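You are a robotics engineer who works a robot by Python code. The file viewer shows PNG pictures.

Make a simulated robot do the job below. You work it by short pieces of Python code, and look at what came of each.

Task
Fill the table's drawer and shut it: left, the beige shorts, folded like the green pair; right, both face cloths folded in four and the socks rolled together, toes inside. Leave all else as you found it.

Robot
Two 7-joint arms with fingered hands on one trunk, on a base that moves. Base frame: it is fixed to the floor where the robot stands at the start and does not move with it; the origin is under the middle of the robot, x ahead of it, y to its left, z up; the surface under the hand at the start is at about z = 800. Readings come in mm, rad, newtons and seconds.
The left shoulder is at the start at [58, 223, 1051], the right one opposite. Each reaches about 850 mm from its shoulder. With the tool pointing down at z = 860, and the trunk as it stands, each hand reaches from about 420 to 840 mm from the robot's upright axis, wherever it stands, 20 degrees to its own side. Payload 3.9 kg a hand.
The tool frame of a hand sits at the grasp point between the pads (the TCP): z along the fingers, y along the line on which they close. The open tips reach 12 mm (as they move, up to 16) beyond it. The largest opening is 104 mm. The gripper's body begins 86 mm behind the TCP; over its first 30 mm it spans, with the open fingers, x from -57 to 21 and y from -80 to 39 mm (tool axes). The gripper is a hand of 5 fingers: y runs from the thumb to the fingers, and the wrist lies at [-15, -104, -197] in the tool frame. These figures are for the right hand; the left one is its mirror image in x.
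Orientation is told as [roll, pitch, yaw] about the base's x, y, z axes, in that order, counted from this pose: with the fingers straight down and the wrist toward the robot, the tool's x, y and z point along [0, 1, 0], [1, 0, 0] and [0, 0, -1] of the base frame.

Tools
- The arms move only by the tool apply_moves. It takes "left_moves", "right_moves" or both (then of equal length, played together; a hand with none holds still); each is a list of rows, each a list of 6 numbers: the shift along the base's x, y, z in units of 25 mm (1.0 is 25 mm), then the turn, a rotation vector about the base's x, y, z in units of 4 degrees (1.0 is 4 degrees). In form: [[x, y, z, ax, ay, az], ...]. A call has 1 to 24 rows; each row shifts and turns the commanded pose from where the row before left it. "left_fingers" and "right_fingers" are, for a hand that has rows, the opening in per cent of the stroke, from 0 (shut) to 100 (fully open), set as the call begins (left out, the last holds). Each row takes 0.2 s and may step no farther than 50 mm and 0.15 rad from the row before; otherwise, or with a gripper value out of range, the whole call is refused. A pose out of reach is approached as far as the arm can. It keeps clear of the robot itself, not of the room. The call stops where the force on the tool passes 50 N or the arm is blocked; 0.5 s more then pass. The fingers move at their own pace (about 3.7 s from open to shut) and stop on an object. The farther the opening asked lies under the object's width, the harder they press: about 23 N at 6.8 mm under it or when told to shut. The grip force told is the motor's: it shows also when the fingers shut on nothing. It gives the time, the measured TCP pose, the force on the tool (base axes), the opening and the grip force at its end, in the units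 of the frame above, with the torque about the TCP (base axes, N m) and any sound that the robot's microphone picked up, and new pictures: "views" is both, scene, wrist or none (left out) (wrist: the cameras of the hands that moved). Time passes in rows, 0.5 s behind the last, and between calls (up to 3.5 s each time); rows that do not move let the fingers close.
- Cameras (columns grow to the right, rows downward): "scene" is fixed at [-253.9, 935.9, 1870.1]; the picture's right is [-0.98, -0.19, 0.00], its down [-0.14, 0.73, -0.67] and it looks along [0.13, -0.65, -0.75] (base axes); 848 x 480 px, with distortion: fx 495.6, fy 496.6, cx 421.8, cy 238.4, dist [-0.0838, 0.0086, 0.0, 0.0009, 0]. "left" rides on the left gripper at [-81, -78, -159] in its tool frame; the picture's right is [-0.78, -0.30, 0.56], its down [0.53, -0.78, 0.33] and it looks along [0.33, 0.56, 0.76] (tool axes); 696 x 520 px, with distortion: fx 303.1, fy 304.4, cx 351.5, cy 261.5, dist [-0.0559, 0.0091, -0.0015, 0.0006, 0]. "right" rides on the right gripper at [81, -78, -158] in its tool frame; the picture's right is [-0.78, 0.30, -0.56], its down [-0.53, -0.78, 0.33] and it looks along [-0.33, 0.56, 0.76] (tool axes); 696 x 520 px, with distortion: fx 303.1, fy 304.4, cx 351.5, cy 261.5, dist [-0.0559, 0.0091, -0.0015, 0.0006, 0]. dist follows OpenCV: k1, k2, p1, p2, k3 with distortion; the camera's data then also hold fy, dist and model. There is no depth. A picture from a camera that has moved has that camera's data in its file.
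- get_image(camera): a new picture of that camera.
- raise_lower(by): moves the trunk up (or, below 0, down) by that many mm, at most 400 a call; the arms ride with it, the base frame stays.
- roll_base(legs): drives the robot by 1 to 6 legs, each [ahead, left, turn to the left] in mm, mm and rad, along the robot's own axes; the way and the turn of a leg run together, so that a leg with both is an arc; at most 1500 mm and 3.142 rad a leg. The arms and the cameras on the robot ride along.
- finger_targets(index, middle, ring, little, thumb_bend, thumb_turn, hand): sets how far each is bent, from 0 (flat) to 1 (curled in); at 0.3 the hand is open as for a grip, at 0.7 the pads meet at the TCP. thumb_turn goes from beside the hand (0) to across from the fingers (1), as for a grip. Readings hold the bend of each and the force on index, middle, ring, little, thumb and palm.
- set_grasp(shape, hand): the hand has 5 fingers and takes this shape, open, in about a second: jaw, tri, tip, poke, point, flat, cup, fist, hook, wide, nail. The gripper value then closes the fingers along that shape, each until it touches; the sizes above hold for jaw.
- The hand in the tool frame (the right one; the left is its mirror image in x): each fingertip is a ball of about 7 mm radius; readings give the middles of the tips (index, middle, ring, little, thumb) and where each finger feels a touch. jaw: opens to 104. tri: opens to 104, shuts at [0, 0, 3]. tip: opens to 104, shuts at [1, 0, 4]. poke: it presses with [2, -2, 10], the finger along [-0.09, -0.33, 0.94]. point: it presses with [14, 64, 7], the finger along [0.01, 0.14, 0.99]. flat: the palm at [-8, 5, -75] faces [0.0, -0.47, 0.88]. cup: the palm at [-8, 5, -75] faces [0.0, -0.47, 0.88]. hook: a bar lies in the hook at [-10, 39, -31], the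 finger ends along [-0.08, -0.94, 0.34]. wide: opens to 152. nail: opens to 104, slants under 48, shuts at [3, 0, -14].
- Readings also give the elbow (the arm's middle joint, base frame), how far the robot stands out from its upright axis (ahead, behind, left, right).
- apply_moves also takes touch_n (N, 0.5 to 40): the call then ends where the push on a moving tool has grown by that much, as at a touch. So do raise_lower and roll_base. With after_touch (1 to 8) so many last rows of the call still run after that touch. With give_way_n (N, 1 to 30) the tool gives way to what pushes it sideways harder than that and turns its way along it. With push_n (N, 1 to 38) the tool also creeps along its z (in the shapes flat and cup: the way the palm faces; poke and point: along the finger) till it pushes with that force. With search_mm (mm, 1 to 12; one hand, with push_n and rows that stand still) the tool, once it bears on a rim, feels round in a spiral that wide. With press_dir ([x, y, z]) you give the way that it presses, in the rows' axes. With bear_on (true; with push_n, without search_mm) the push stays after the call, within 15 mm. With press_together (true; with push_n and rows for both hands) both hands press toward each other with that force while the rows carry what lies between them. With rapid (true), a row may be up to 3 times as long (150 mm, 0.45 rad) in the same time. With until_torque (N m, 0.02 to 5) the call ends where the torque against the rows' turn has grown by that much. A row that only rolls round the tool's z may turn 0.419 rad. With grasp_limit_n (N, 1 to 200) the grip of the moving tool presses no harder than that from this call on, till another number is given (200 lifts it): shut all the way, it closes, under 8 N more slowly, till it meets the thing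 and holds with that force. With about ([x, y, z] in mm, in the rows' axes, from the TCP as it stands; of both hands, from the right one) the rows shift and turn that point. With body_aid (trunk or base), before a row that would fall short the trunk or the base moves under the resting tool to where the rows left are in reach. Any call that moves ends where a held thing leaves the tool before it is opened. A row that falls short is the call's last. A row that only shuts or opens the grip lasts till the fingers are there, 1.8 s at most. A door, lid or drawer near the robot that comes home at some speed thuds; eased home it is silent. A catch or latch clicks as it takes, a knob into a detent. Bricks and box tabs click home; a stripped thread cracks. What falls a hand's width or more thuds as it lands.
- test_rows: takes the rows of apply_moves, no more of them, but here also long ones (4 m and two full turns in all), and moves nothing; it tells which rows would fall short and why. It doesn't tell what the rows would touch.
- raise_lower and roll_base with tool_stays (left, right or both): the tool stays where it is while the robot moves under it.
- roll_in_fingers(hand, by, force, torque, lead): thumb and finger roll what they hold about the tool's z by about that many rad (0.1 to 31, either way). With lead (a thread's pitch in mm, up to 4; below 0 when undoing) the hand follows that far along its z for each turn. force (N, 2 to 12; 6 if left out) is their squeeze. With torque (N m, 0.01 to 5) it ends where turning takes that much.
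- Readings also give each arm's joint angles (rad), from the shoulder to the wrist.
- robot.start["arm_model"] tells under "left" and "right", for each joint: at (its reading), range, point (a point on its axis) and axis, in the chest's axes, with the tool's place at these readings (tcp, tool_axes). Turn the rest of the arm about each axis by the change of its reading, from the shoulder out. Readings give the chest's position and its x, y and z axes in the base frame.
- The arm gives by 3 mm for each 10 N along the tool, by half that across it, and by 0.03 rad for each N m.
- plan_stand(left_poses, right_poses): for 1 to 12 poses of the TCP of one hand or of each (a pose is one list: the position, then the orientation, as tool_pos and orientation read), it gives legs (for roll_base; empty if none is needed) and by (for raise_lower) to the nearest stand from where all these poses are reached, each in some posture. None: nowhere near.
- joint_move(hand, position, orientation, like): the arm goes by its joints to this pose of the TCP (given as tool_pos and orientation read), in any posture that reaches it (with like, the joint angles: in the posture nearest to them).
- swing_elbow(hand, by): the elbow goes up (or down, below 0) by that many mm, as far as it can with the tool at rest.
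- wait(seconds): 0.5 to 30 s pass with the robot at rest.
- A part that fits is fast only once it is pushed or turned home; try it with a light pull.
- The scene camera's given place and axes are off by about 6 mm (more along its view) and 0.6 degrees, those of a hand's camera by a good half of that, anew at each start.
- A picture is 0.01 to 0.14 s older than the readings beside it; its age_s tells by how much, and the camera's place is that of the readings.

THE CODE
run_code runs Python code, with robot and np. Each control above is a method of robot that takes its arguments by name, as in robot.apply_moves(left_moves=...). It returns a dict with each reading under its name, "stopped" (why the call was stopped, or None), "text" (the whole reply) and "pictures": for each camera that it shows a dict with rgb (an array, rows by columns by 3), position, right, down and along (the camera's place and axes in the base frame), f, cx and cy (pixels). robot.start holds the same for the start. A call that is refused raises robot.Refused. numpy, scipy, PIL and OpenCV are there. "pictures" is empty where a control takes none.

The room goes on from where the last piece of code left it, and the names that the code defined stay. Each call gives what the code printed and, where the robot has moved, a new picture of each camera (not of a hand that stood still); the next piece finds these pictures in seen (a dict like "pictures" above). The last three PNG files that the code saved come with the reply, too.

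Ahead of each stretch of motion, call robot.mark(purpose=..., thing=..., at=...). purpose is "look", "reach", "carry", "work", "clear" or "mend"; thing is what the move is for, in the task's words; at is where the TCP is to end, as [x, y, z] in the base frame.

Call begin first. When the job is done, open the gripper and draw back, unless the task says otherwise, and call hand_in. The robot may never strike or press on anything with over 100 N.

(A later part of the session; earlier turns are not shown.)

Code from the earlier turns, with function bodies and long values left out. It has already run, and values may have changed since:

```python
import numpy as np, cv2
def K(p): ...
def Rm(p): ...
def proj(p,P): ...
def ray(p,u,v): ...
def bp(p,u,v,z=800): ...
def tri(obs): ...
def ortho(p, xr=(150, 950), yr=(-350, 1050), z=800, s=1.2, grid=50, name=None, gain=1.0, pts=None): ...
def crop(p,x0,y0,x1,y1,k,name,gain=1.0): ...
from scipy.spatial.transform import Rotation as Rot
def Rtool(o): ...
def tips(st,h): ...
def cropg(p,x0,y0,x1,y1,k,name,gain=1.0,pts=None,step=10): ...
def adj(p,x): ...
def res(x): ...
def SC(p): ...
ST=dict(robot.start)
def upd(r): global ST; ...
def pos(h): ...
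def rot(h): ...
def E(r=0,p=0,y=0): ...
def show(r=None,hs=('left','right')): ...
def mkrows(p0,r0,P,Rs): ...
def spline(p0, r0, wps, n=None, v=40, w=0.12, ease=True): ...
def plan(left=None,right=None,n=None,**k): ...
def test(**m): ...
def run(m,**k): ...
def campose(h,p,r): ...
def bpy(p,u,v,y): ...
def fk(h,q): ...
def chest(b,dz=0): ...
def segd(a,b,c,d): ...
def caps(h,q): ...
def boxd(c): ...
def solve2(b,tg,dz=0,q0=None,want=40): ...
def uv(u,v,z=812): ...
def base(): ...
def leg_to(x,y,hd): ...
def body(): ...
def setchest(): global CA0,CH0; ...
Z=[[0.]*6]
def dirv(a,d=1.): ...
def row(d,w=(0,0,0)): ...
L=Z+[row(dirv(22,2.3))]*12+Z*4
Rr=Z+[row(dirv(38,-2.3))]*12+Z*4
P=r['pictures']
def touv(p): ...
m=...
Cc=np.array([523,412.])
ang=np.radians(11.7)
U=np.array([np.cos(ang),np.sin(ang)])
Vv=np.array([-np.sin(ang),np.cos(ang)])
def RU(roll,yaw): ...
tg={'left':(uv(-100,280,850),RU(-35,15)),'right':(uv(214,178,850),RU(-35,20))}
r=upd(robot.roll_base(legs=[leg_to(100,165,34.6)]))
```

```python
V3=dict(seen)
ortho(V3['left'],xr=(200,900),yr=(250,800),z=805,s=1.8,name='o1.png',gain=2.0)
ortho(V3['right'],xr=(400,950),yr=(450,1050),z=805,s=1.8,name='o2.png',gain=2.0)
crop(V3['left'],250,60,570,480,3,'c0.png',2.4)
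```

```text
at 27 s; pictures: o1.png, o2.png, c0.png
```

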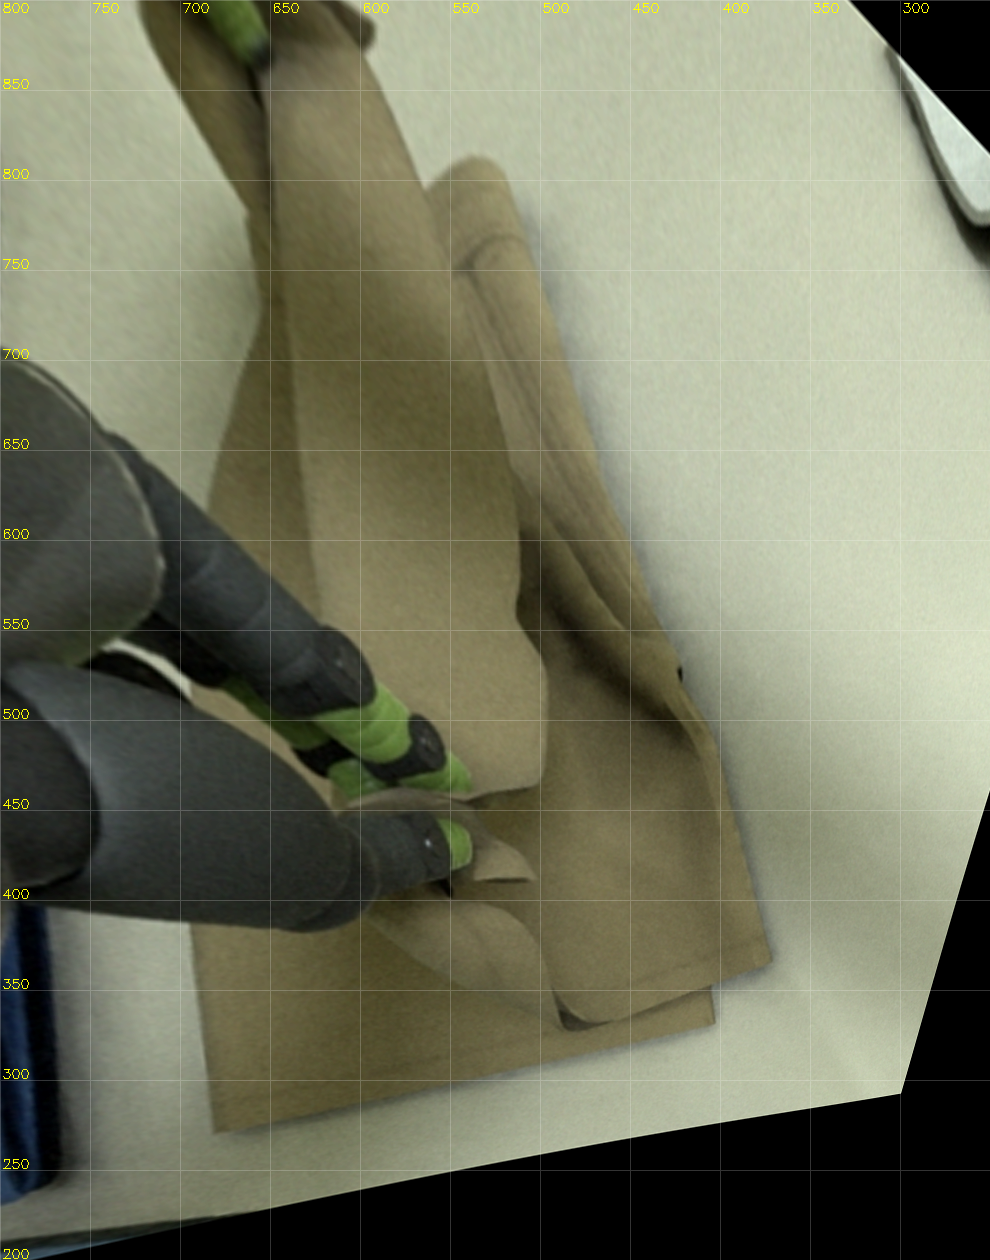

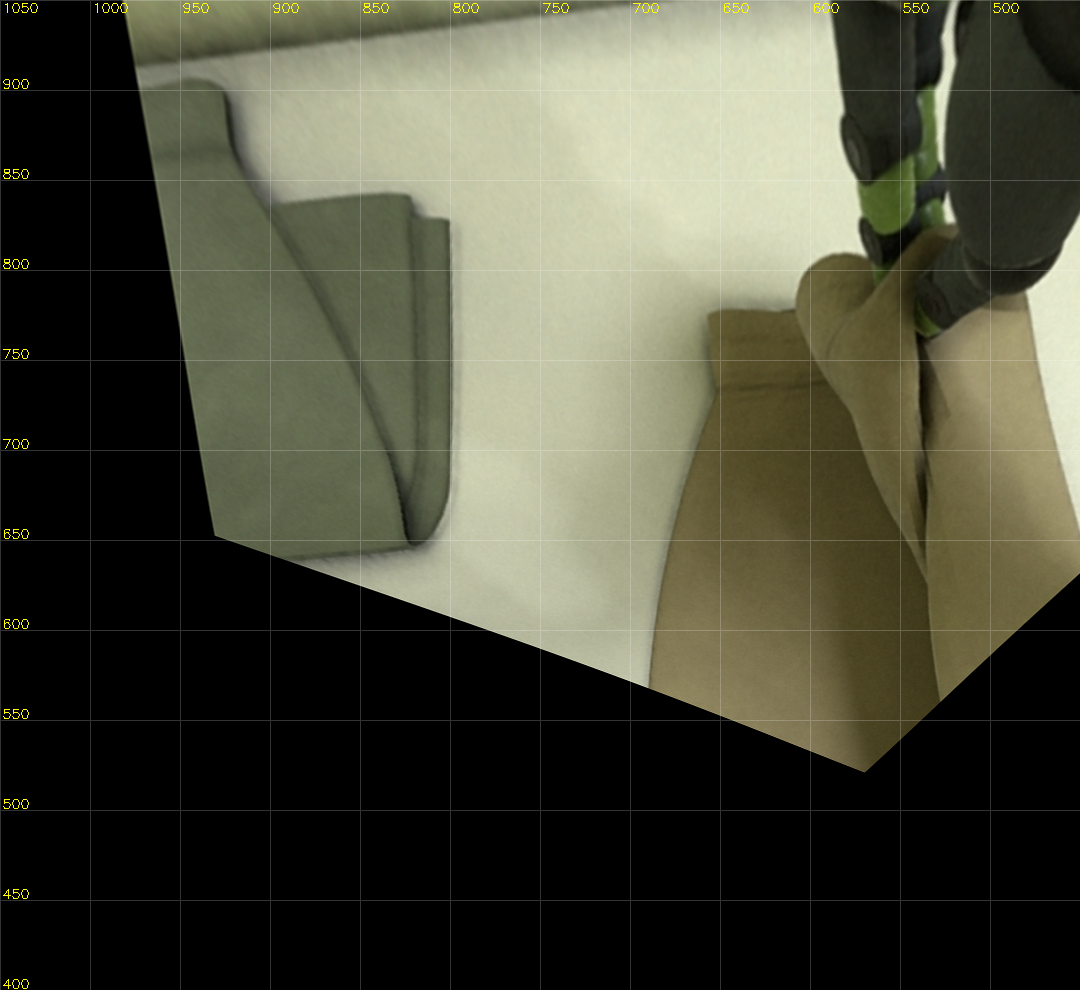

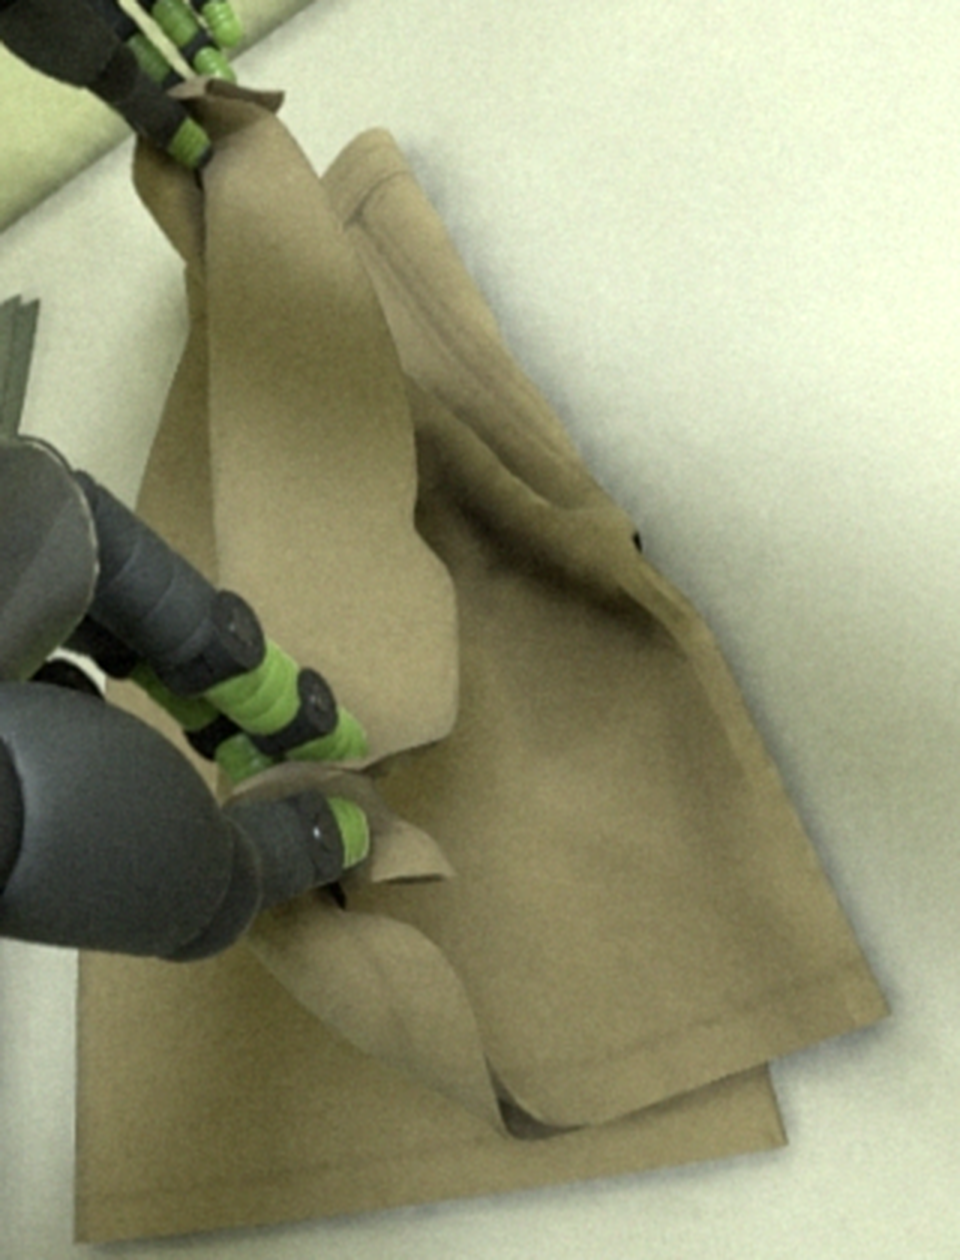

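```python
tg={'left':(uv(-105,235,880),RU(-45,15)),'right':(uv(217,118,872),RU(-52,20))}
for b in [(130,330,50),(120,320,55)]: print(b,solve2(b,tg),solve2(b,{'left':(pos('left'),rot('left')),'right':(pos('right'),rot('right'))}))
r=upd(robot.roll_base(legs=[leg_to(125,325,50)],tool_stays='both'));show(r);body()
m=plan(left=[(uv(-103,150,940),RU(-35,17))],right=[(uv(217,60,905),RU(-45,22))],n=10)
test(**m)
```

```text
(130, 330, 50) (({'left': (np.float64(0.0), np.float64(0.0), array([-50., 722., 926.])), 'right': (np.float64(0.0), np.float64(0.0), array([ 578.,  390., 1085.]))}, 211, 148), array([ 0.61,  0.57, -0.73,  1.92,  1.32, -1.1 ,  0.48,  1.39,  0.31,
       -1.62,  1.03, -2.5 ,  1.92, -2.25])) (({'left': (np.float64(0.0), np.float64(0.0), array([ 205.,  713., 1090.])), 'right': (np.float64(0.0), np.float64(0.0), array([ 630.,  201., 1063.]))}, 59, 73), array([ 1.4 , -0.05, -1.44,  2.12,  0.8 , -1.8 ,  1.49,  1.12,  0.89,
       -1.02,  1.76, -2.41,  1.47, -2.07]))
(120, 320, 55) (({'left': (np.float64(0.0), np.float64(0.0), array([-45., 694., 922.])), 'right': (np.float64(0.0), np.float64(0.0), array([ 581.,  388., 1078.]))}, 205, 148), array([ 0.68,  0.44, -0.76,  1.79,  1.33, -1.16,  0.4 ,  1.35,  0.43,
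       -1.54,  1.07, -2.56,  1.95, -2.26])) (({'left': (np.float64(0.0), np.float64(0.0), array([ 172.,  700., 1098.])), 'right': (np.float64(0.0), np.float64(0.0), array([ 633.,  200., 1071.]))}, 66, 68), array([ 1.43, -0.09, -1.45,  2.05,  0.81, -1.71,  1.41,  1.09,  1.  ,
       -0.99,  1.78, -2.39,  1.45, -2.05]))
left pos [412.7, 454.7, 960.4] ori [-0.2  0.3 21.7] F [0.3, 0.0, -0.5] w 0.0 g 23.2 ff [0.0, 0.0, 0.0, 0.1, 0.1, 0.0] elb [201.0, 711.0, 1205.0]
right pos [710.6, 552.5, 919.8] ori [-0.1  0.6 30.2] F [-0.5, 0.2, -1.0] w 0.0 g 23.4 ff [0.0, 0.0, 0.0, 0.1, 0.1, 0.0] elb [633.0, 186.0, 1110.0]
base [127.0, 323.8, 0.862] chest [116.2, 307.3, 1160.9] [[0.6487, 0.7593, -0.051], [-0.7602, 0.6497, 0.0022], [0.0348, 0.0373, 0.9987]] travel [-276.0, 116.0] out [600.0, 380.0, 280.0, 550.0]
every row is in reach
left fingertips at the last pose, as now bent (base frame): [[398.0, 532.0, 940.0], [395.0, 546.0, 930.0], [385.0, 560.0, 923.0], [381.0, 580.0, 925.0], [381.0, 534.0, 937.0]]
right fingertips at the last pose, as now bent (base frame): [[725.0, 517.0, 900.0], [730.0, 507.0, 910.0], [730.0, 498.0, 925.0], [735.0, 497.0, 944.0], [712.0, 509.0, 905.0]]
at 31 s; pictures: scene, right, left
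```

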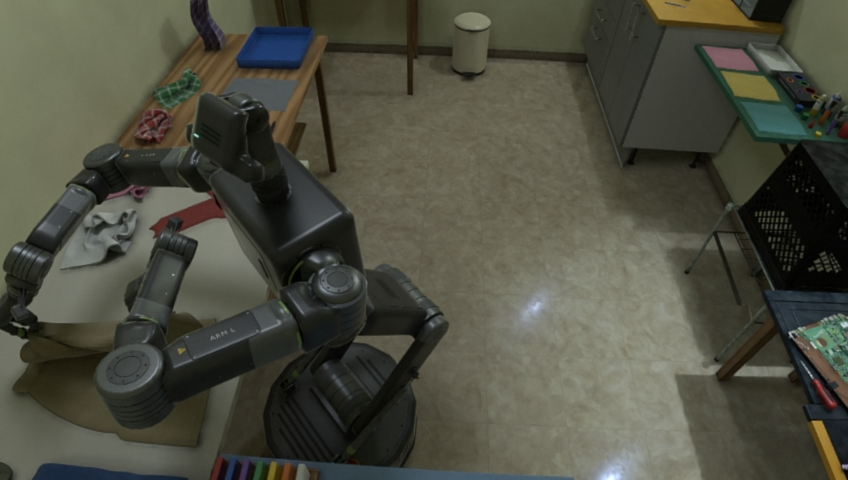

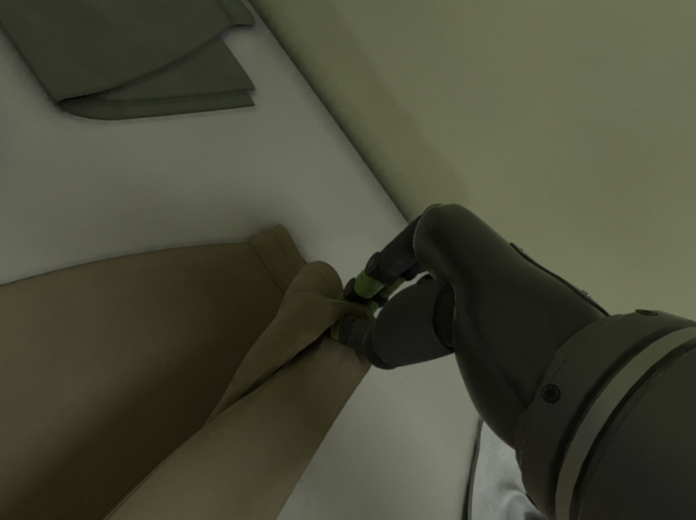

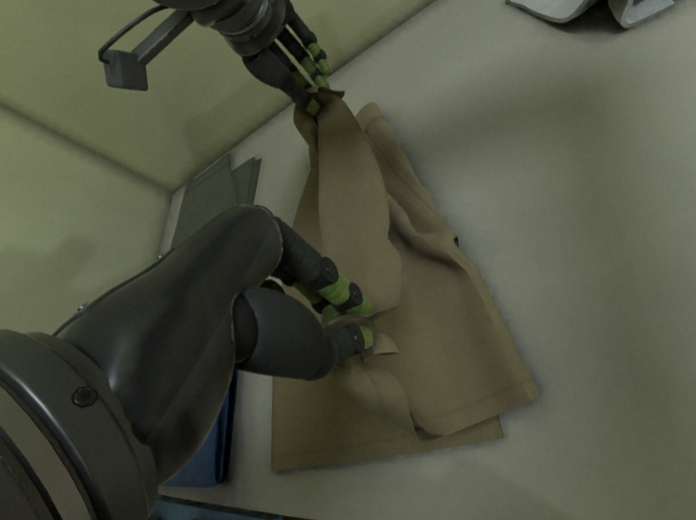

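```python
robot.mark(purpose="work",thing="the beige shorts",at=list(map(float,uv(-98,150,935))))
m=plan(left=[(uv(-98,150,935),RU(-40,17))],right=[(uv(215,62,900),RU(-52,22))],n=12)
r=run(m,views='both');show(r)
P=r['pictures']
ortho(P['left'],xr=(200,900),yr=(250,800),z=805,s=1.8,name='o1.png',gain=2.0)
```

```text
left pos [396.6, 540.0, 934.7] ori [-40.    3.5  15.9] F [1.2, 0.0, -0.6] w 0.0 g 22.9 ff [0.1, 0.0, 0.0, 0.0, 0.0, 0.0] elb [9.0, 805.0, 1112.0]
right pos [720.0, 516.8, 900.9] ori [-51.8   8.   18.2] F [-1.4, 0.3, -1.2] w 0.0 g 23.4 ff [0.1, 0.1, 0.1, 0.0, 0.0, 0.0] elb [602.0, 339.0, 1141.0]
at 35 s; pictures: scene, right, left, o1.png
```

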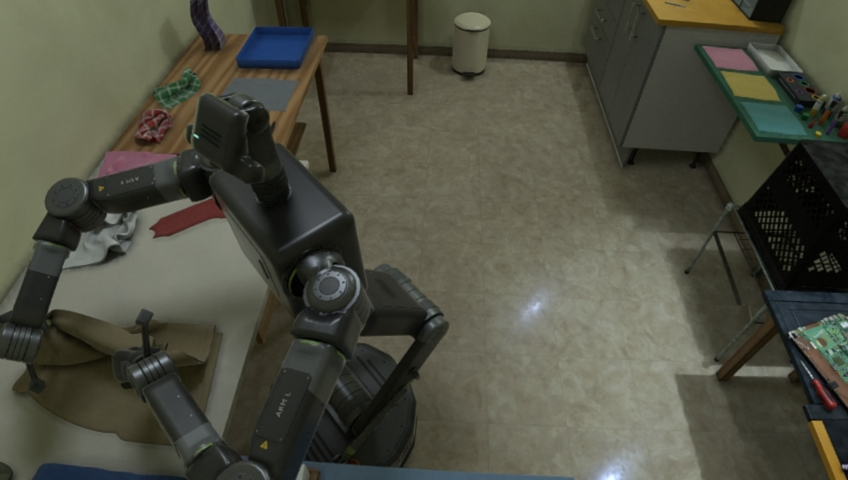

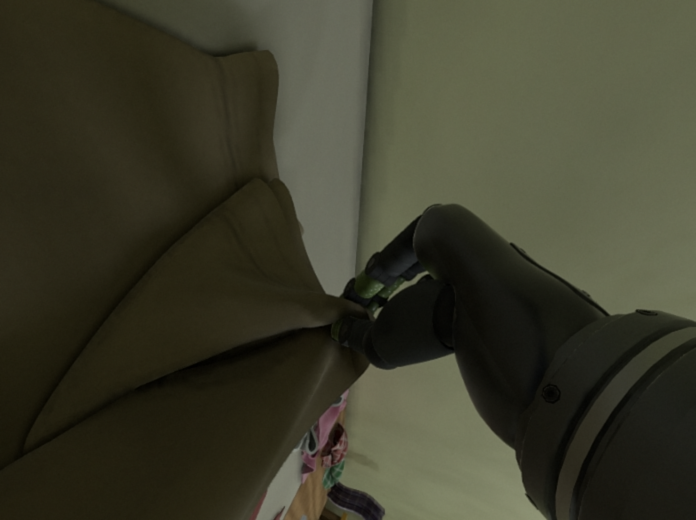

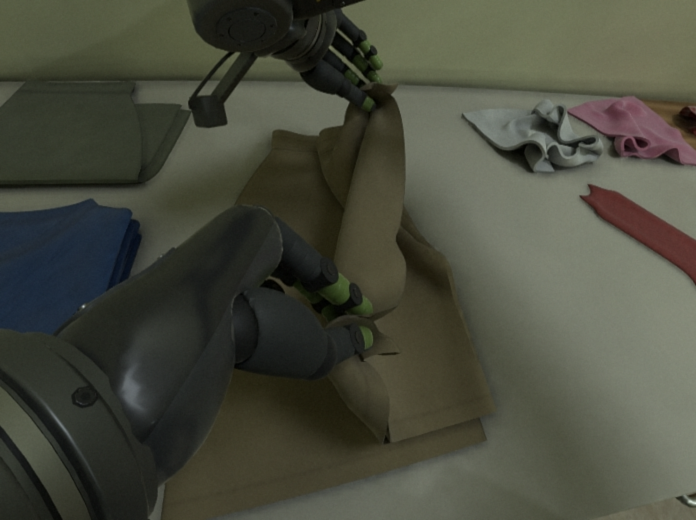

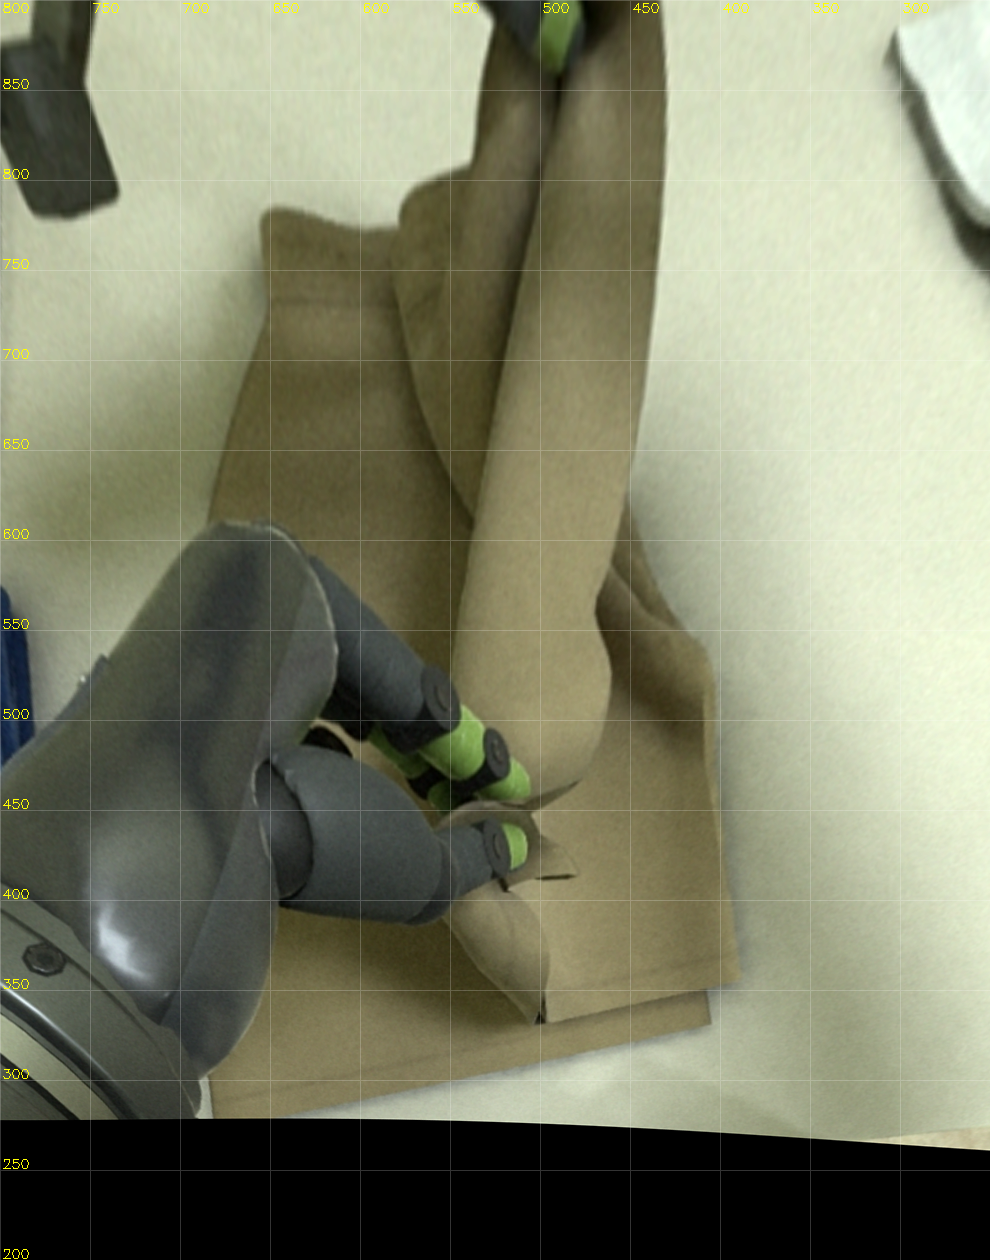

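```python
P=dict(seen)
crop(P['scene'],0,280,240,460,6,'c0.png',2.0)
crop(P['left'],220,60,520,460,3,'c1.png',2.2)
ortho(SC(P['scene']),xr=(200,900),yr=(250,800),z=805,s=1.8,name='o0.png',gain=1.8)
```

```text
at 35 s; pictures: c0.png, c1.png, o0.png
```

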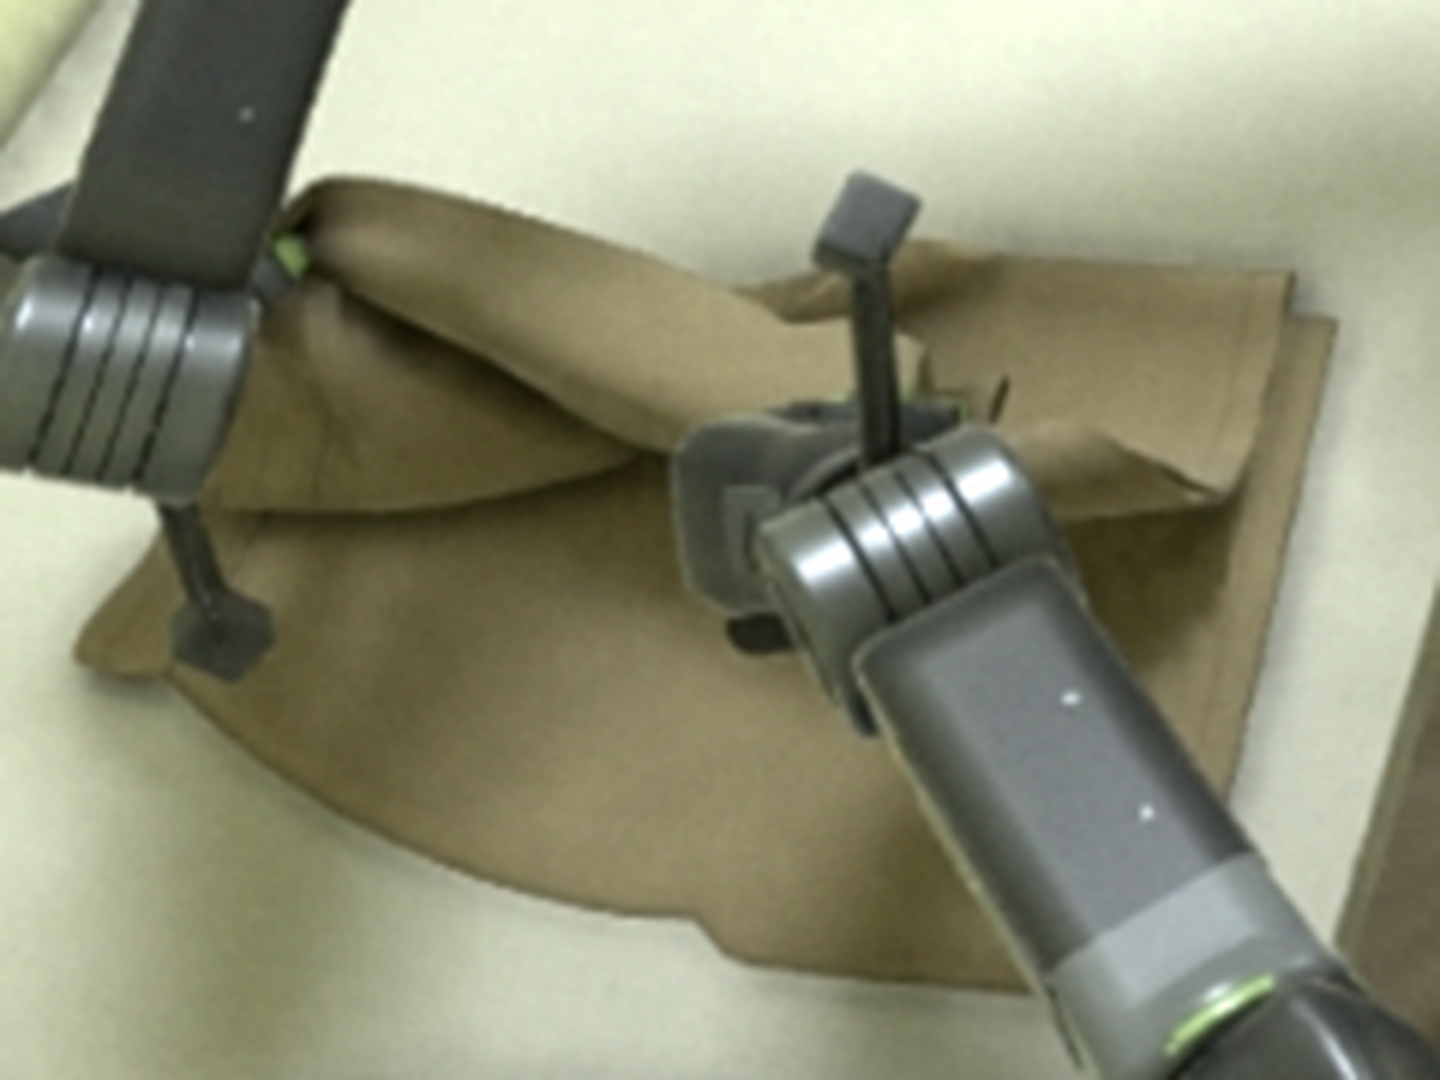

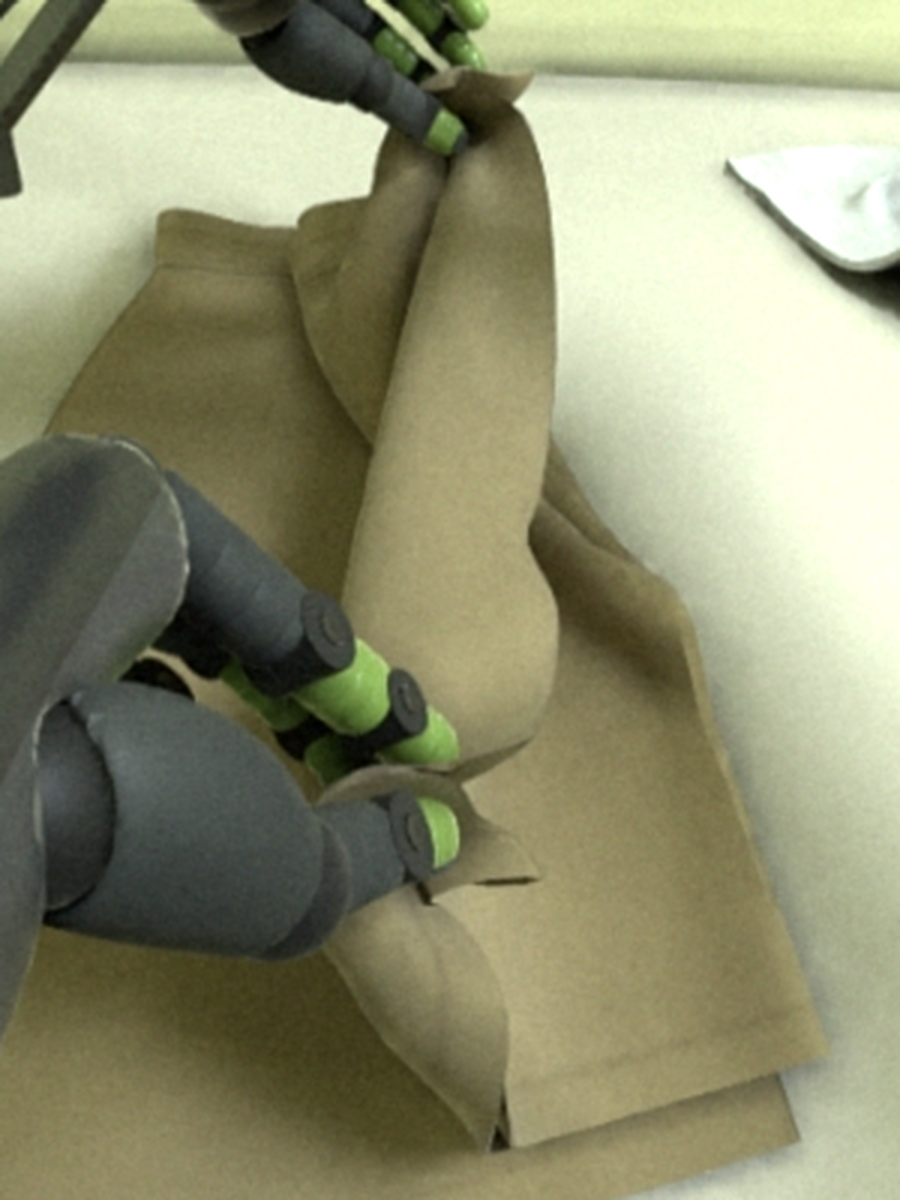

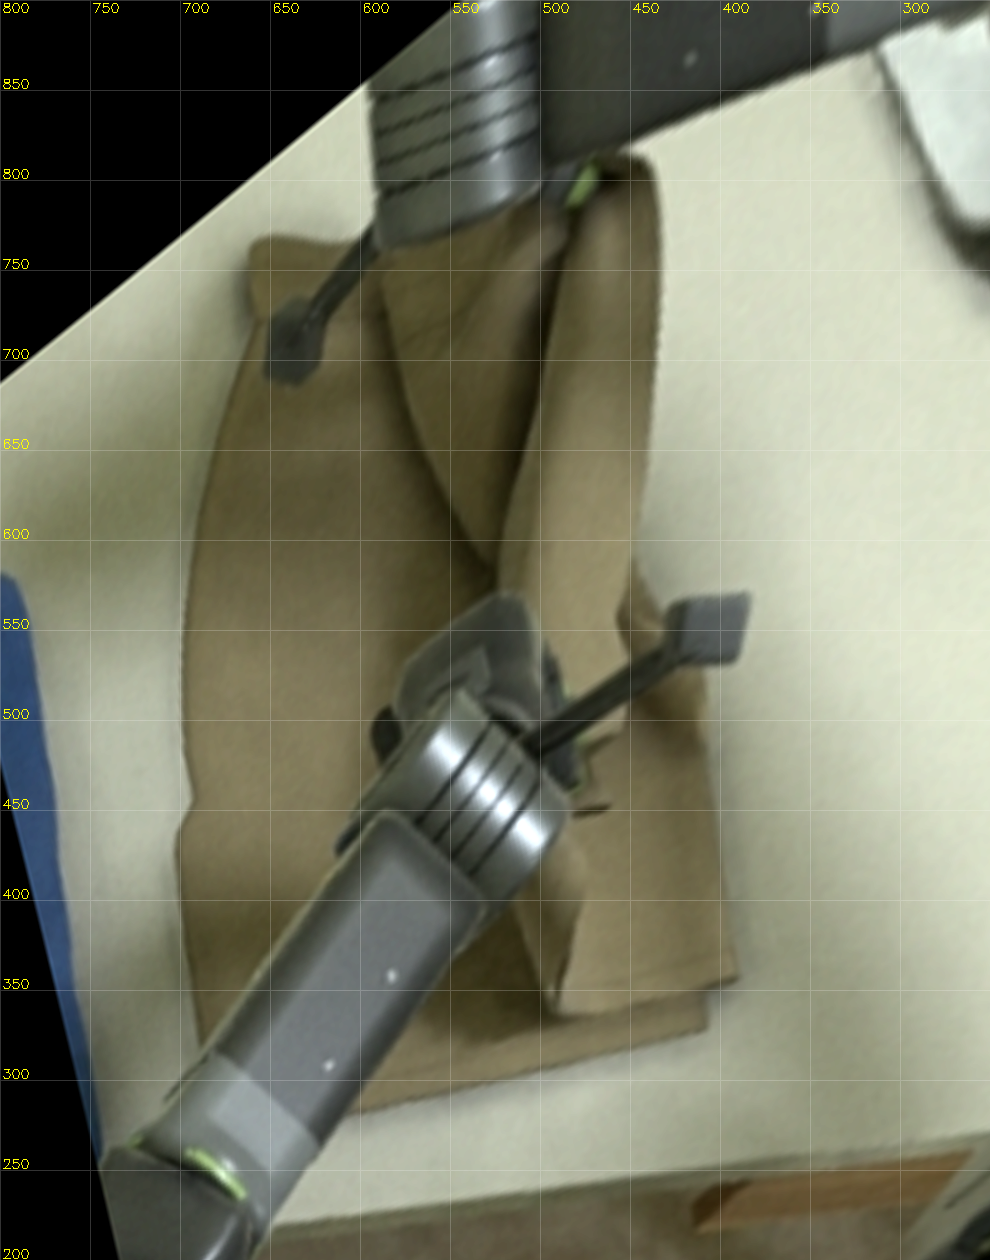

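```python
robot.mark(purpose="mend",thing="the beige shorts",at=list(map(float,uv(220,-15,975))))
m=plan(left=[(uv(-92,70,975),RU(-40,17))],right=[(uv(220,35,955),RU(-52,22)),(uv(222,-15,975),RU(-52,22))],n=9)
test(**m)
r=run(m,views='both');show(r)
P=r['pictures']
ortho(SC(P['scene']),xr=(200,900),yr=(250,800),z=805,s=1.5,name='o0.png',gain=1.8)
crop(P['left'],220,60,520,460,3,'c1.png',2.2)
```

```text
every row is in reach
left fingertips at the last pose, as now bent (base frame): [[425.0, 455.0, 975.0], [422.0, 468.0, 965.0], [412.0, 482.0, 956.0], [408.0, 502.0, 957.0], [408.0, 457.0, 973.0]]
right fingertips at the last pose, as now bent (base frame): [[746.0, 443.0, 969.0], [751.0, 435.0, 980.0], [751.0, 427.0, 996.0], [756.0, 428.0, 1015.0], [733.0, 435.0, 975.0]]
left pos [418.3, 462.1, 975.1] ori [-40.    3.5  15.9] F [1.6, -0.2, -0.3] w 0.0 g 22.8 ff [0.0, 0.0, 0.1, 0.0, 0.0, 0.0] elb [79.0, 789.0, 1113.0]
right pos [743.8, 441.2, 974.7] ori [-51.2   7.9  18.2] F [-2.1, -0.2, -1.6] w 0.0 g 22.9 ff [0.0, 0.0, 0.0, 0.1, 0.1, 0.0] elb [626.0, 260.0, 1209.0]
at 38 s; pictures: scene, right, left, o0.png, c1.png
```

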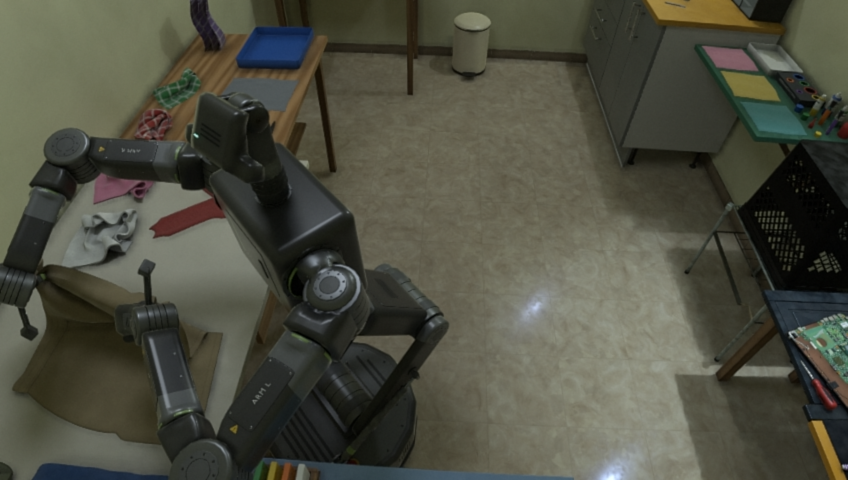

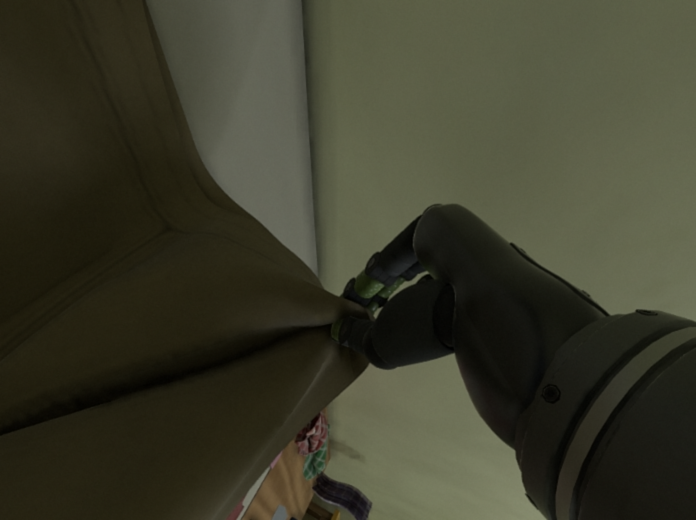

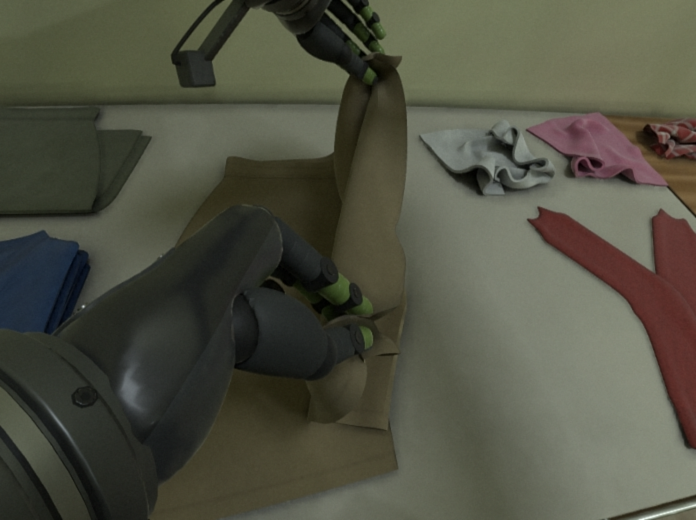

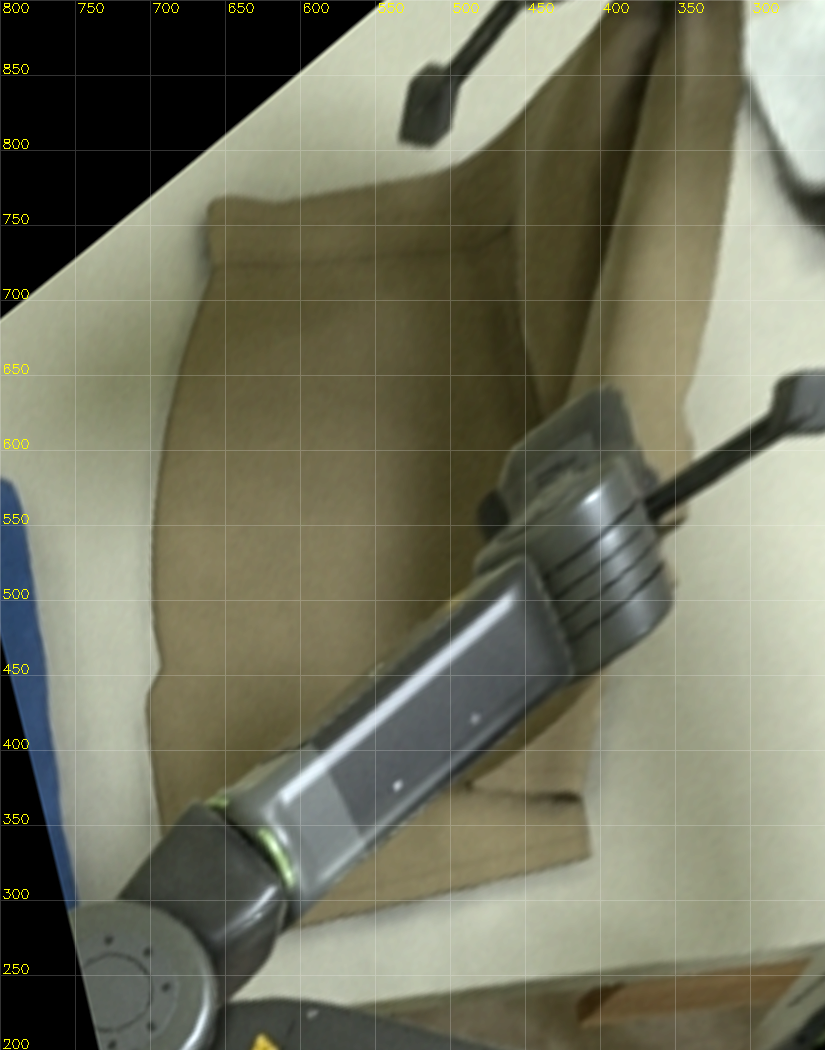

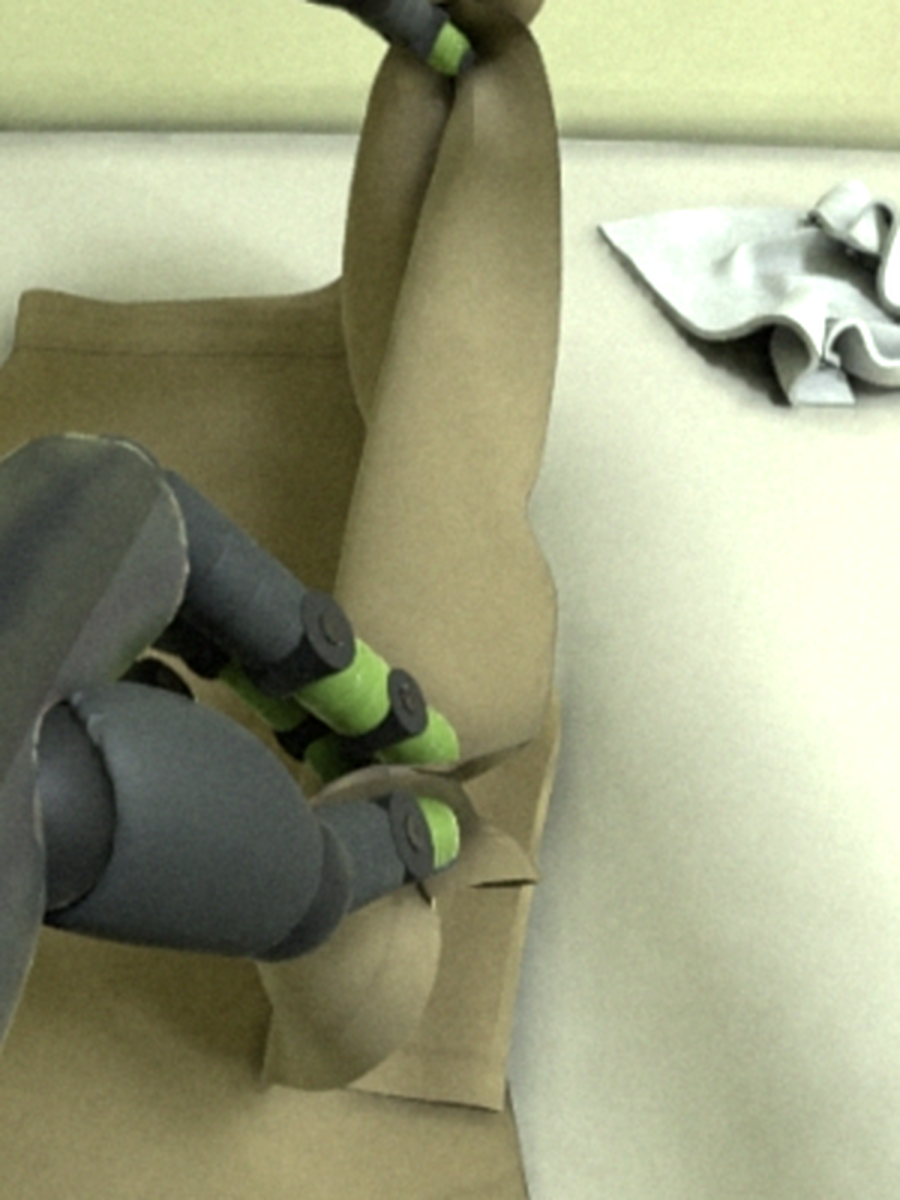

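```python
robot.mark(purpose="work",thing="the beige shorts",at=list(map(float,uv(212,112,875))))
m=plan(left=[(uv(-95,140,945),RU(-42,17)),(uv(-96,205,900),RU(-45,15))],right=[(uv(217,52,938),RU(-52,22)),(uv(212,112,878),RU(-54,22))],n=10)
test(**m)
r=run(m,views='both');show(r)
P=r['pictures']
ortho(SC(P['scene']),xr=(200,900),yr=(250,800),z=805,s=1.5,name='o0.png',gain=1.8)
ortho(P['left'],xr=(200,900),yr=(250,800),z=805,s=1.5,name='o1.png',gain=2)
```

```text
every row is in reach
left fingertips at the last pose, as now bent (base frame): [[394.0, 586.0, 901.0], [392.0, 598.0, 889.0], [384.0, 611.0, 879.0], [379.0, 631.0, 878.0], [377.0, 588.0, 898.0]]
right fingertips at the last pose, as now bent (base frame): [[710.0, 566.0, 872.0], [716.0, 558.0, 884.0], [715.0, 551.0, 900.0], [720.0, 553.0, 919.0], [698.0, 559.0, 878.0]]
left pos [387.6, 592.8, 900.4] ori [-44.9   1.9  14. ] F [0.5, -0.3, -0.4] w 0.0 g 23.0 ff [0.1, 0.0, 0.0, 0.0, 0.1, 0.1] elb [-28.0, 806.0, 1099.0]
right pos [706.7, 565.1, 878.6] ori [-53.6   8.6  17.7] F [-0.2, 0.0, -0.8] w 0.0 g 23.1 ff [0.0, 0.0, 0.0, 0.0, 0.1, 0.1] elb [563.0, 400.0, 1136.0]
at 41 s; pictures: scene, right, left, o0.png, o1.png
```

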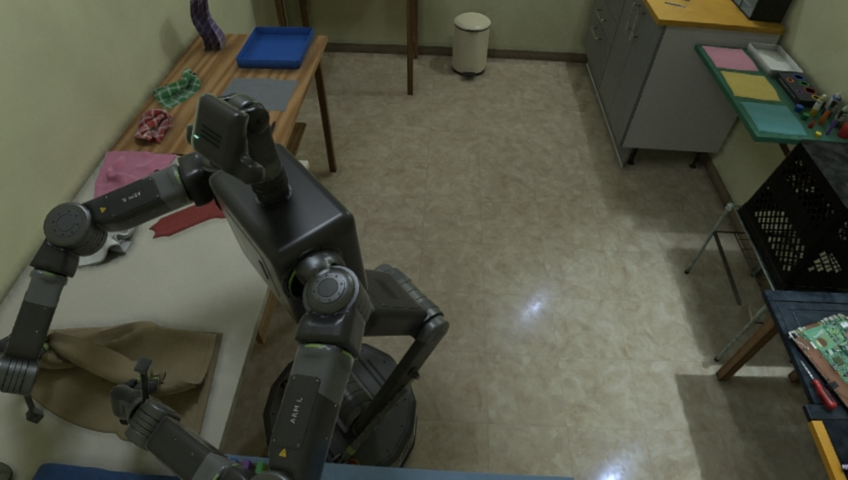

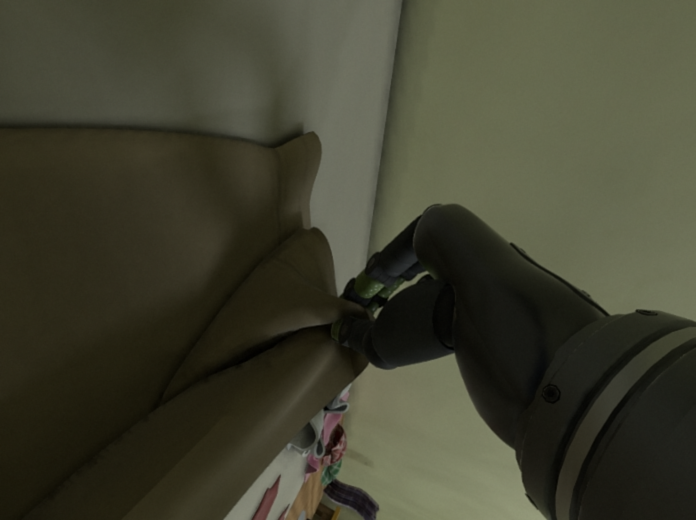

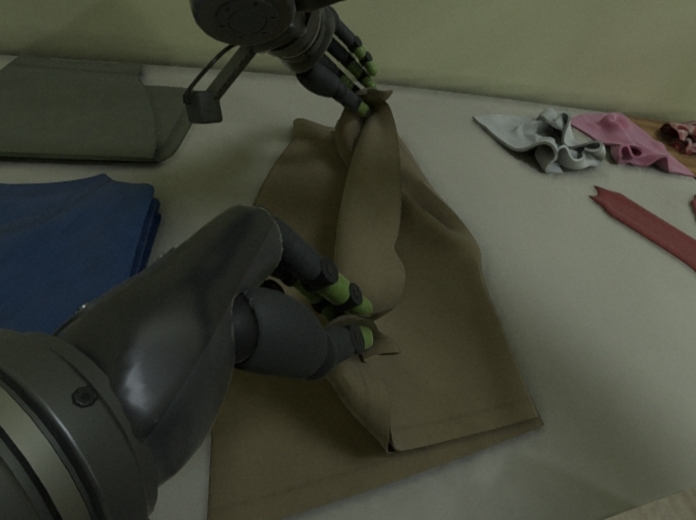

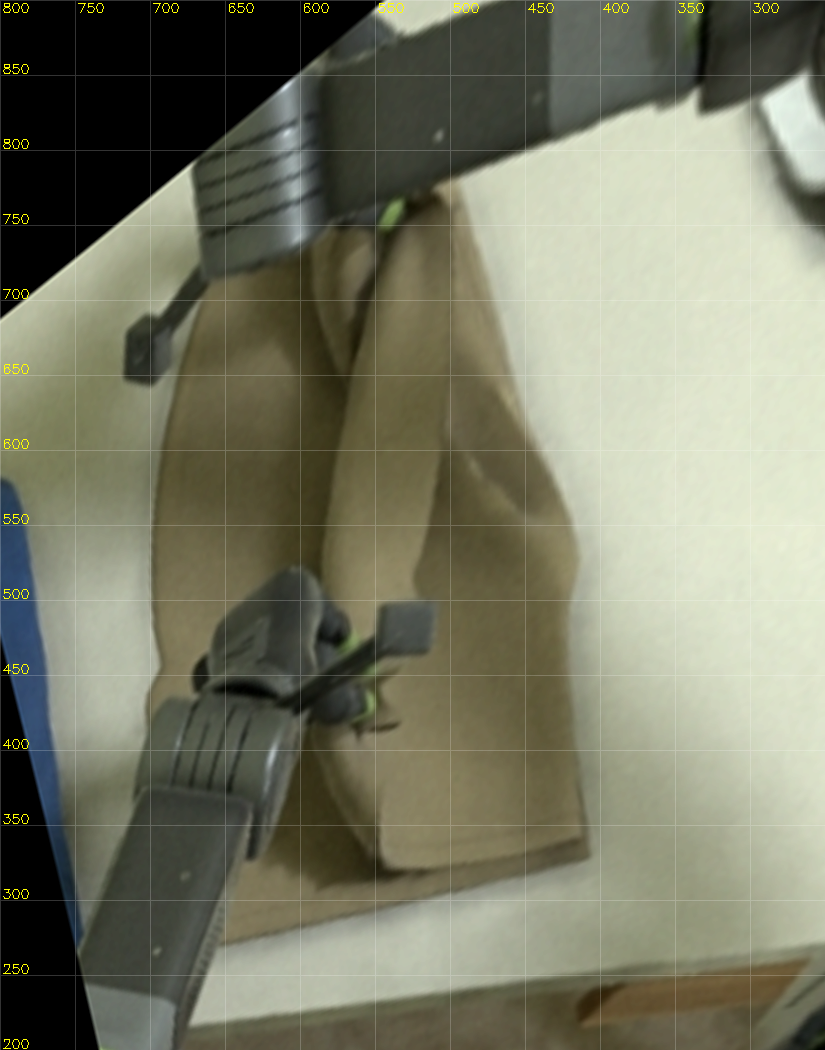

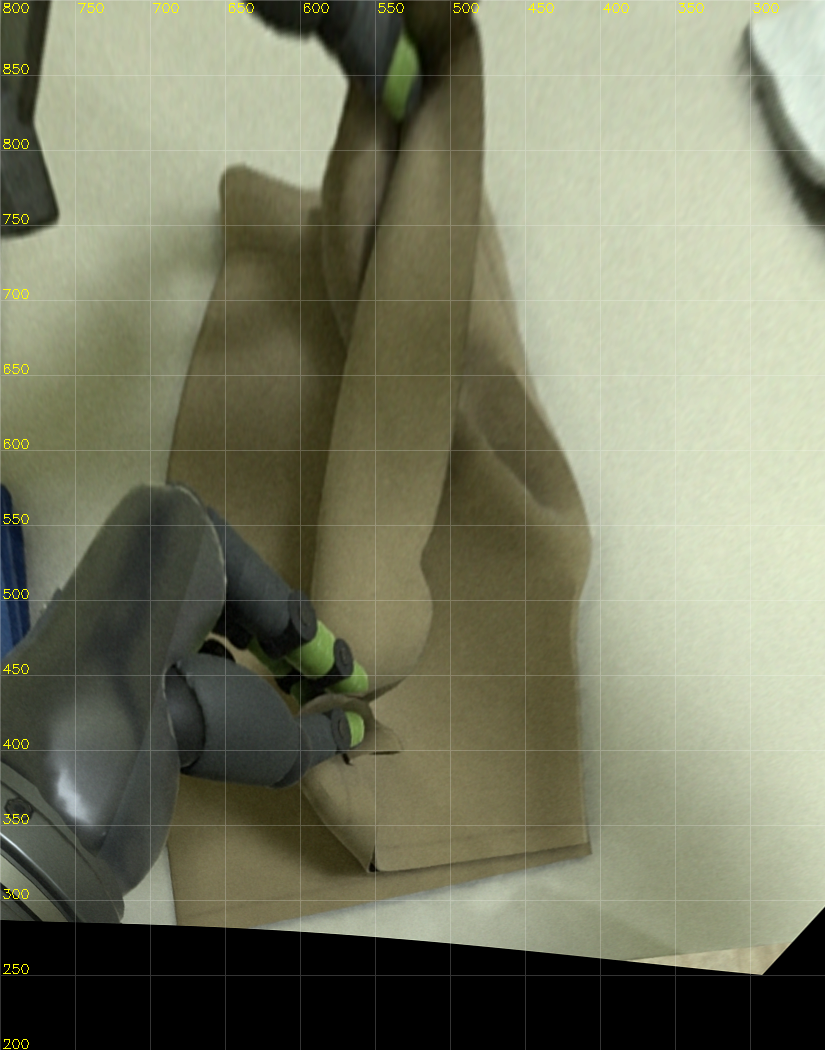

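```python
robot.mark(purpose="work",thing="the beige shorts",at=list(map(float,uv(208,165,852))))
m=plan(left=[(uv(-97,262,852),RU(-48,13))],right=[(uv(208,165,852),RU(-54,22))],n=6)
test(**m)
r=run(m,views='both',touch_n=6);show(r)
P=r['pictures']
ortho(SC(P['scene']),xr=(200,900),yr=(250,800),z=805,s=1.5,name='o0.png',gain=1.8)
```

```text
every row is in reach
left fingertips at the last pose, as now bent (base frame): [[381.0, 642.0, 854.0], [379.0, 654.0, 841.0], [371.0, 667.0, 830.0], [368.0, 687.0, 828.0], [364.0, 644.0, 849.0]]
right fingertips at the last pose, as now bent (base frame): [[697.0, 617.0, 845.0], [702.0, 609.0, 857.0], [702.0, 602.0, 874.0], [706.0, 604.0, 892.0], [684.0, 610.0, 851.0]]
left pos [373.9, 649.3, 851.9] ori [-48.    1.1  12.5] F [0.6, -0.3, -0.2] w 0.0 g 23.0 ff [0.0, 0.0, 0.0, 0.1, 0.1, 0.0] elb [-54.0, 791.0, 1049.0]
right pos [694.0, 616.8, 852.3] ori [-53.8   8.1  17.6] F [-0.6, -0.5, -0.3] w 0.0 g 22.5 ff [0.0, 0.0, 0.1, 0.0, 0.1, 0.0] elb [497.0, 455.0, 1097.0]
at 45 s; pictures: scene, right, left, o0.png
```

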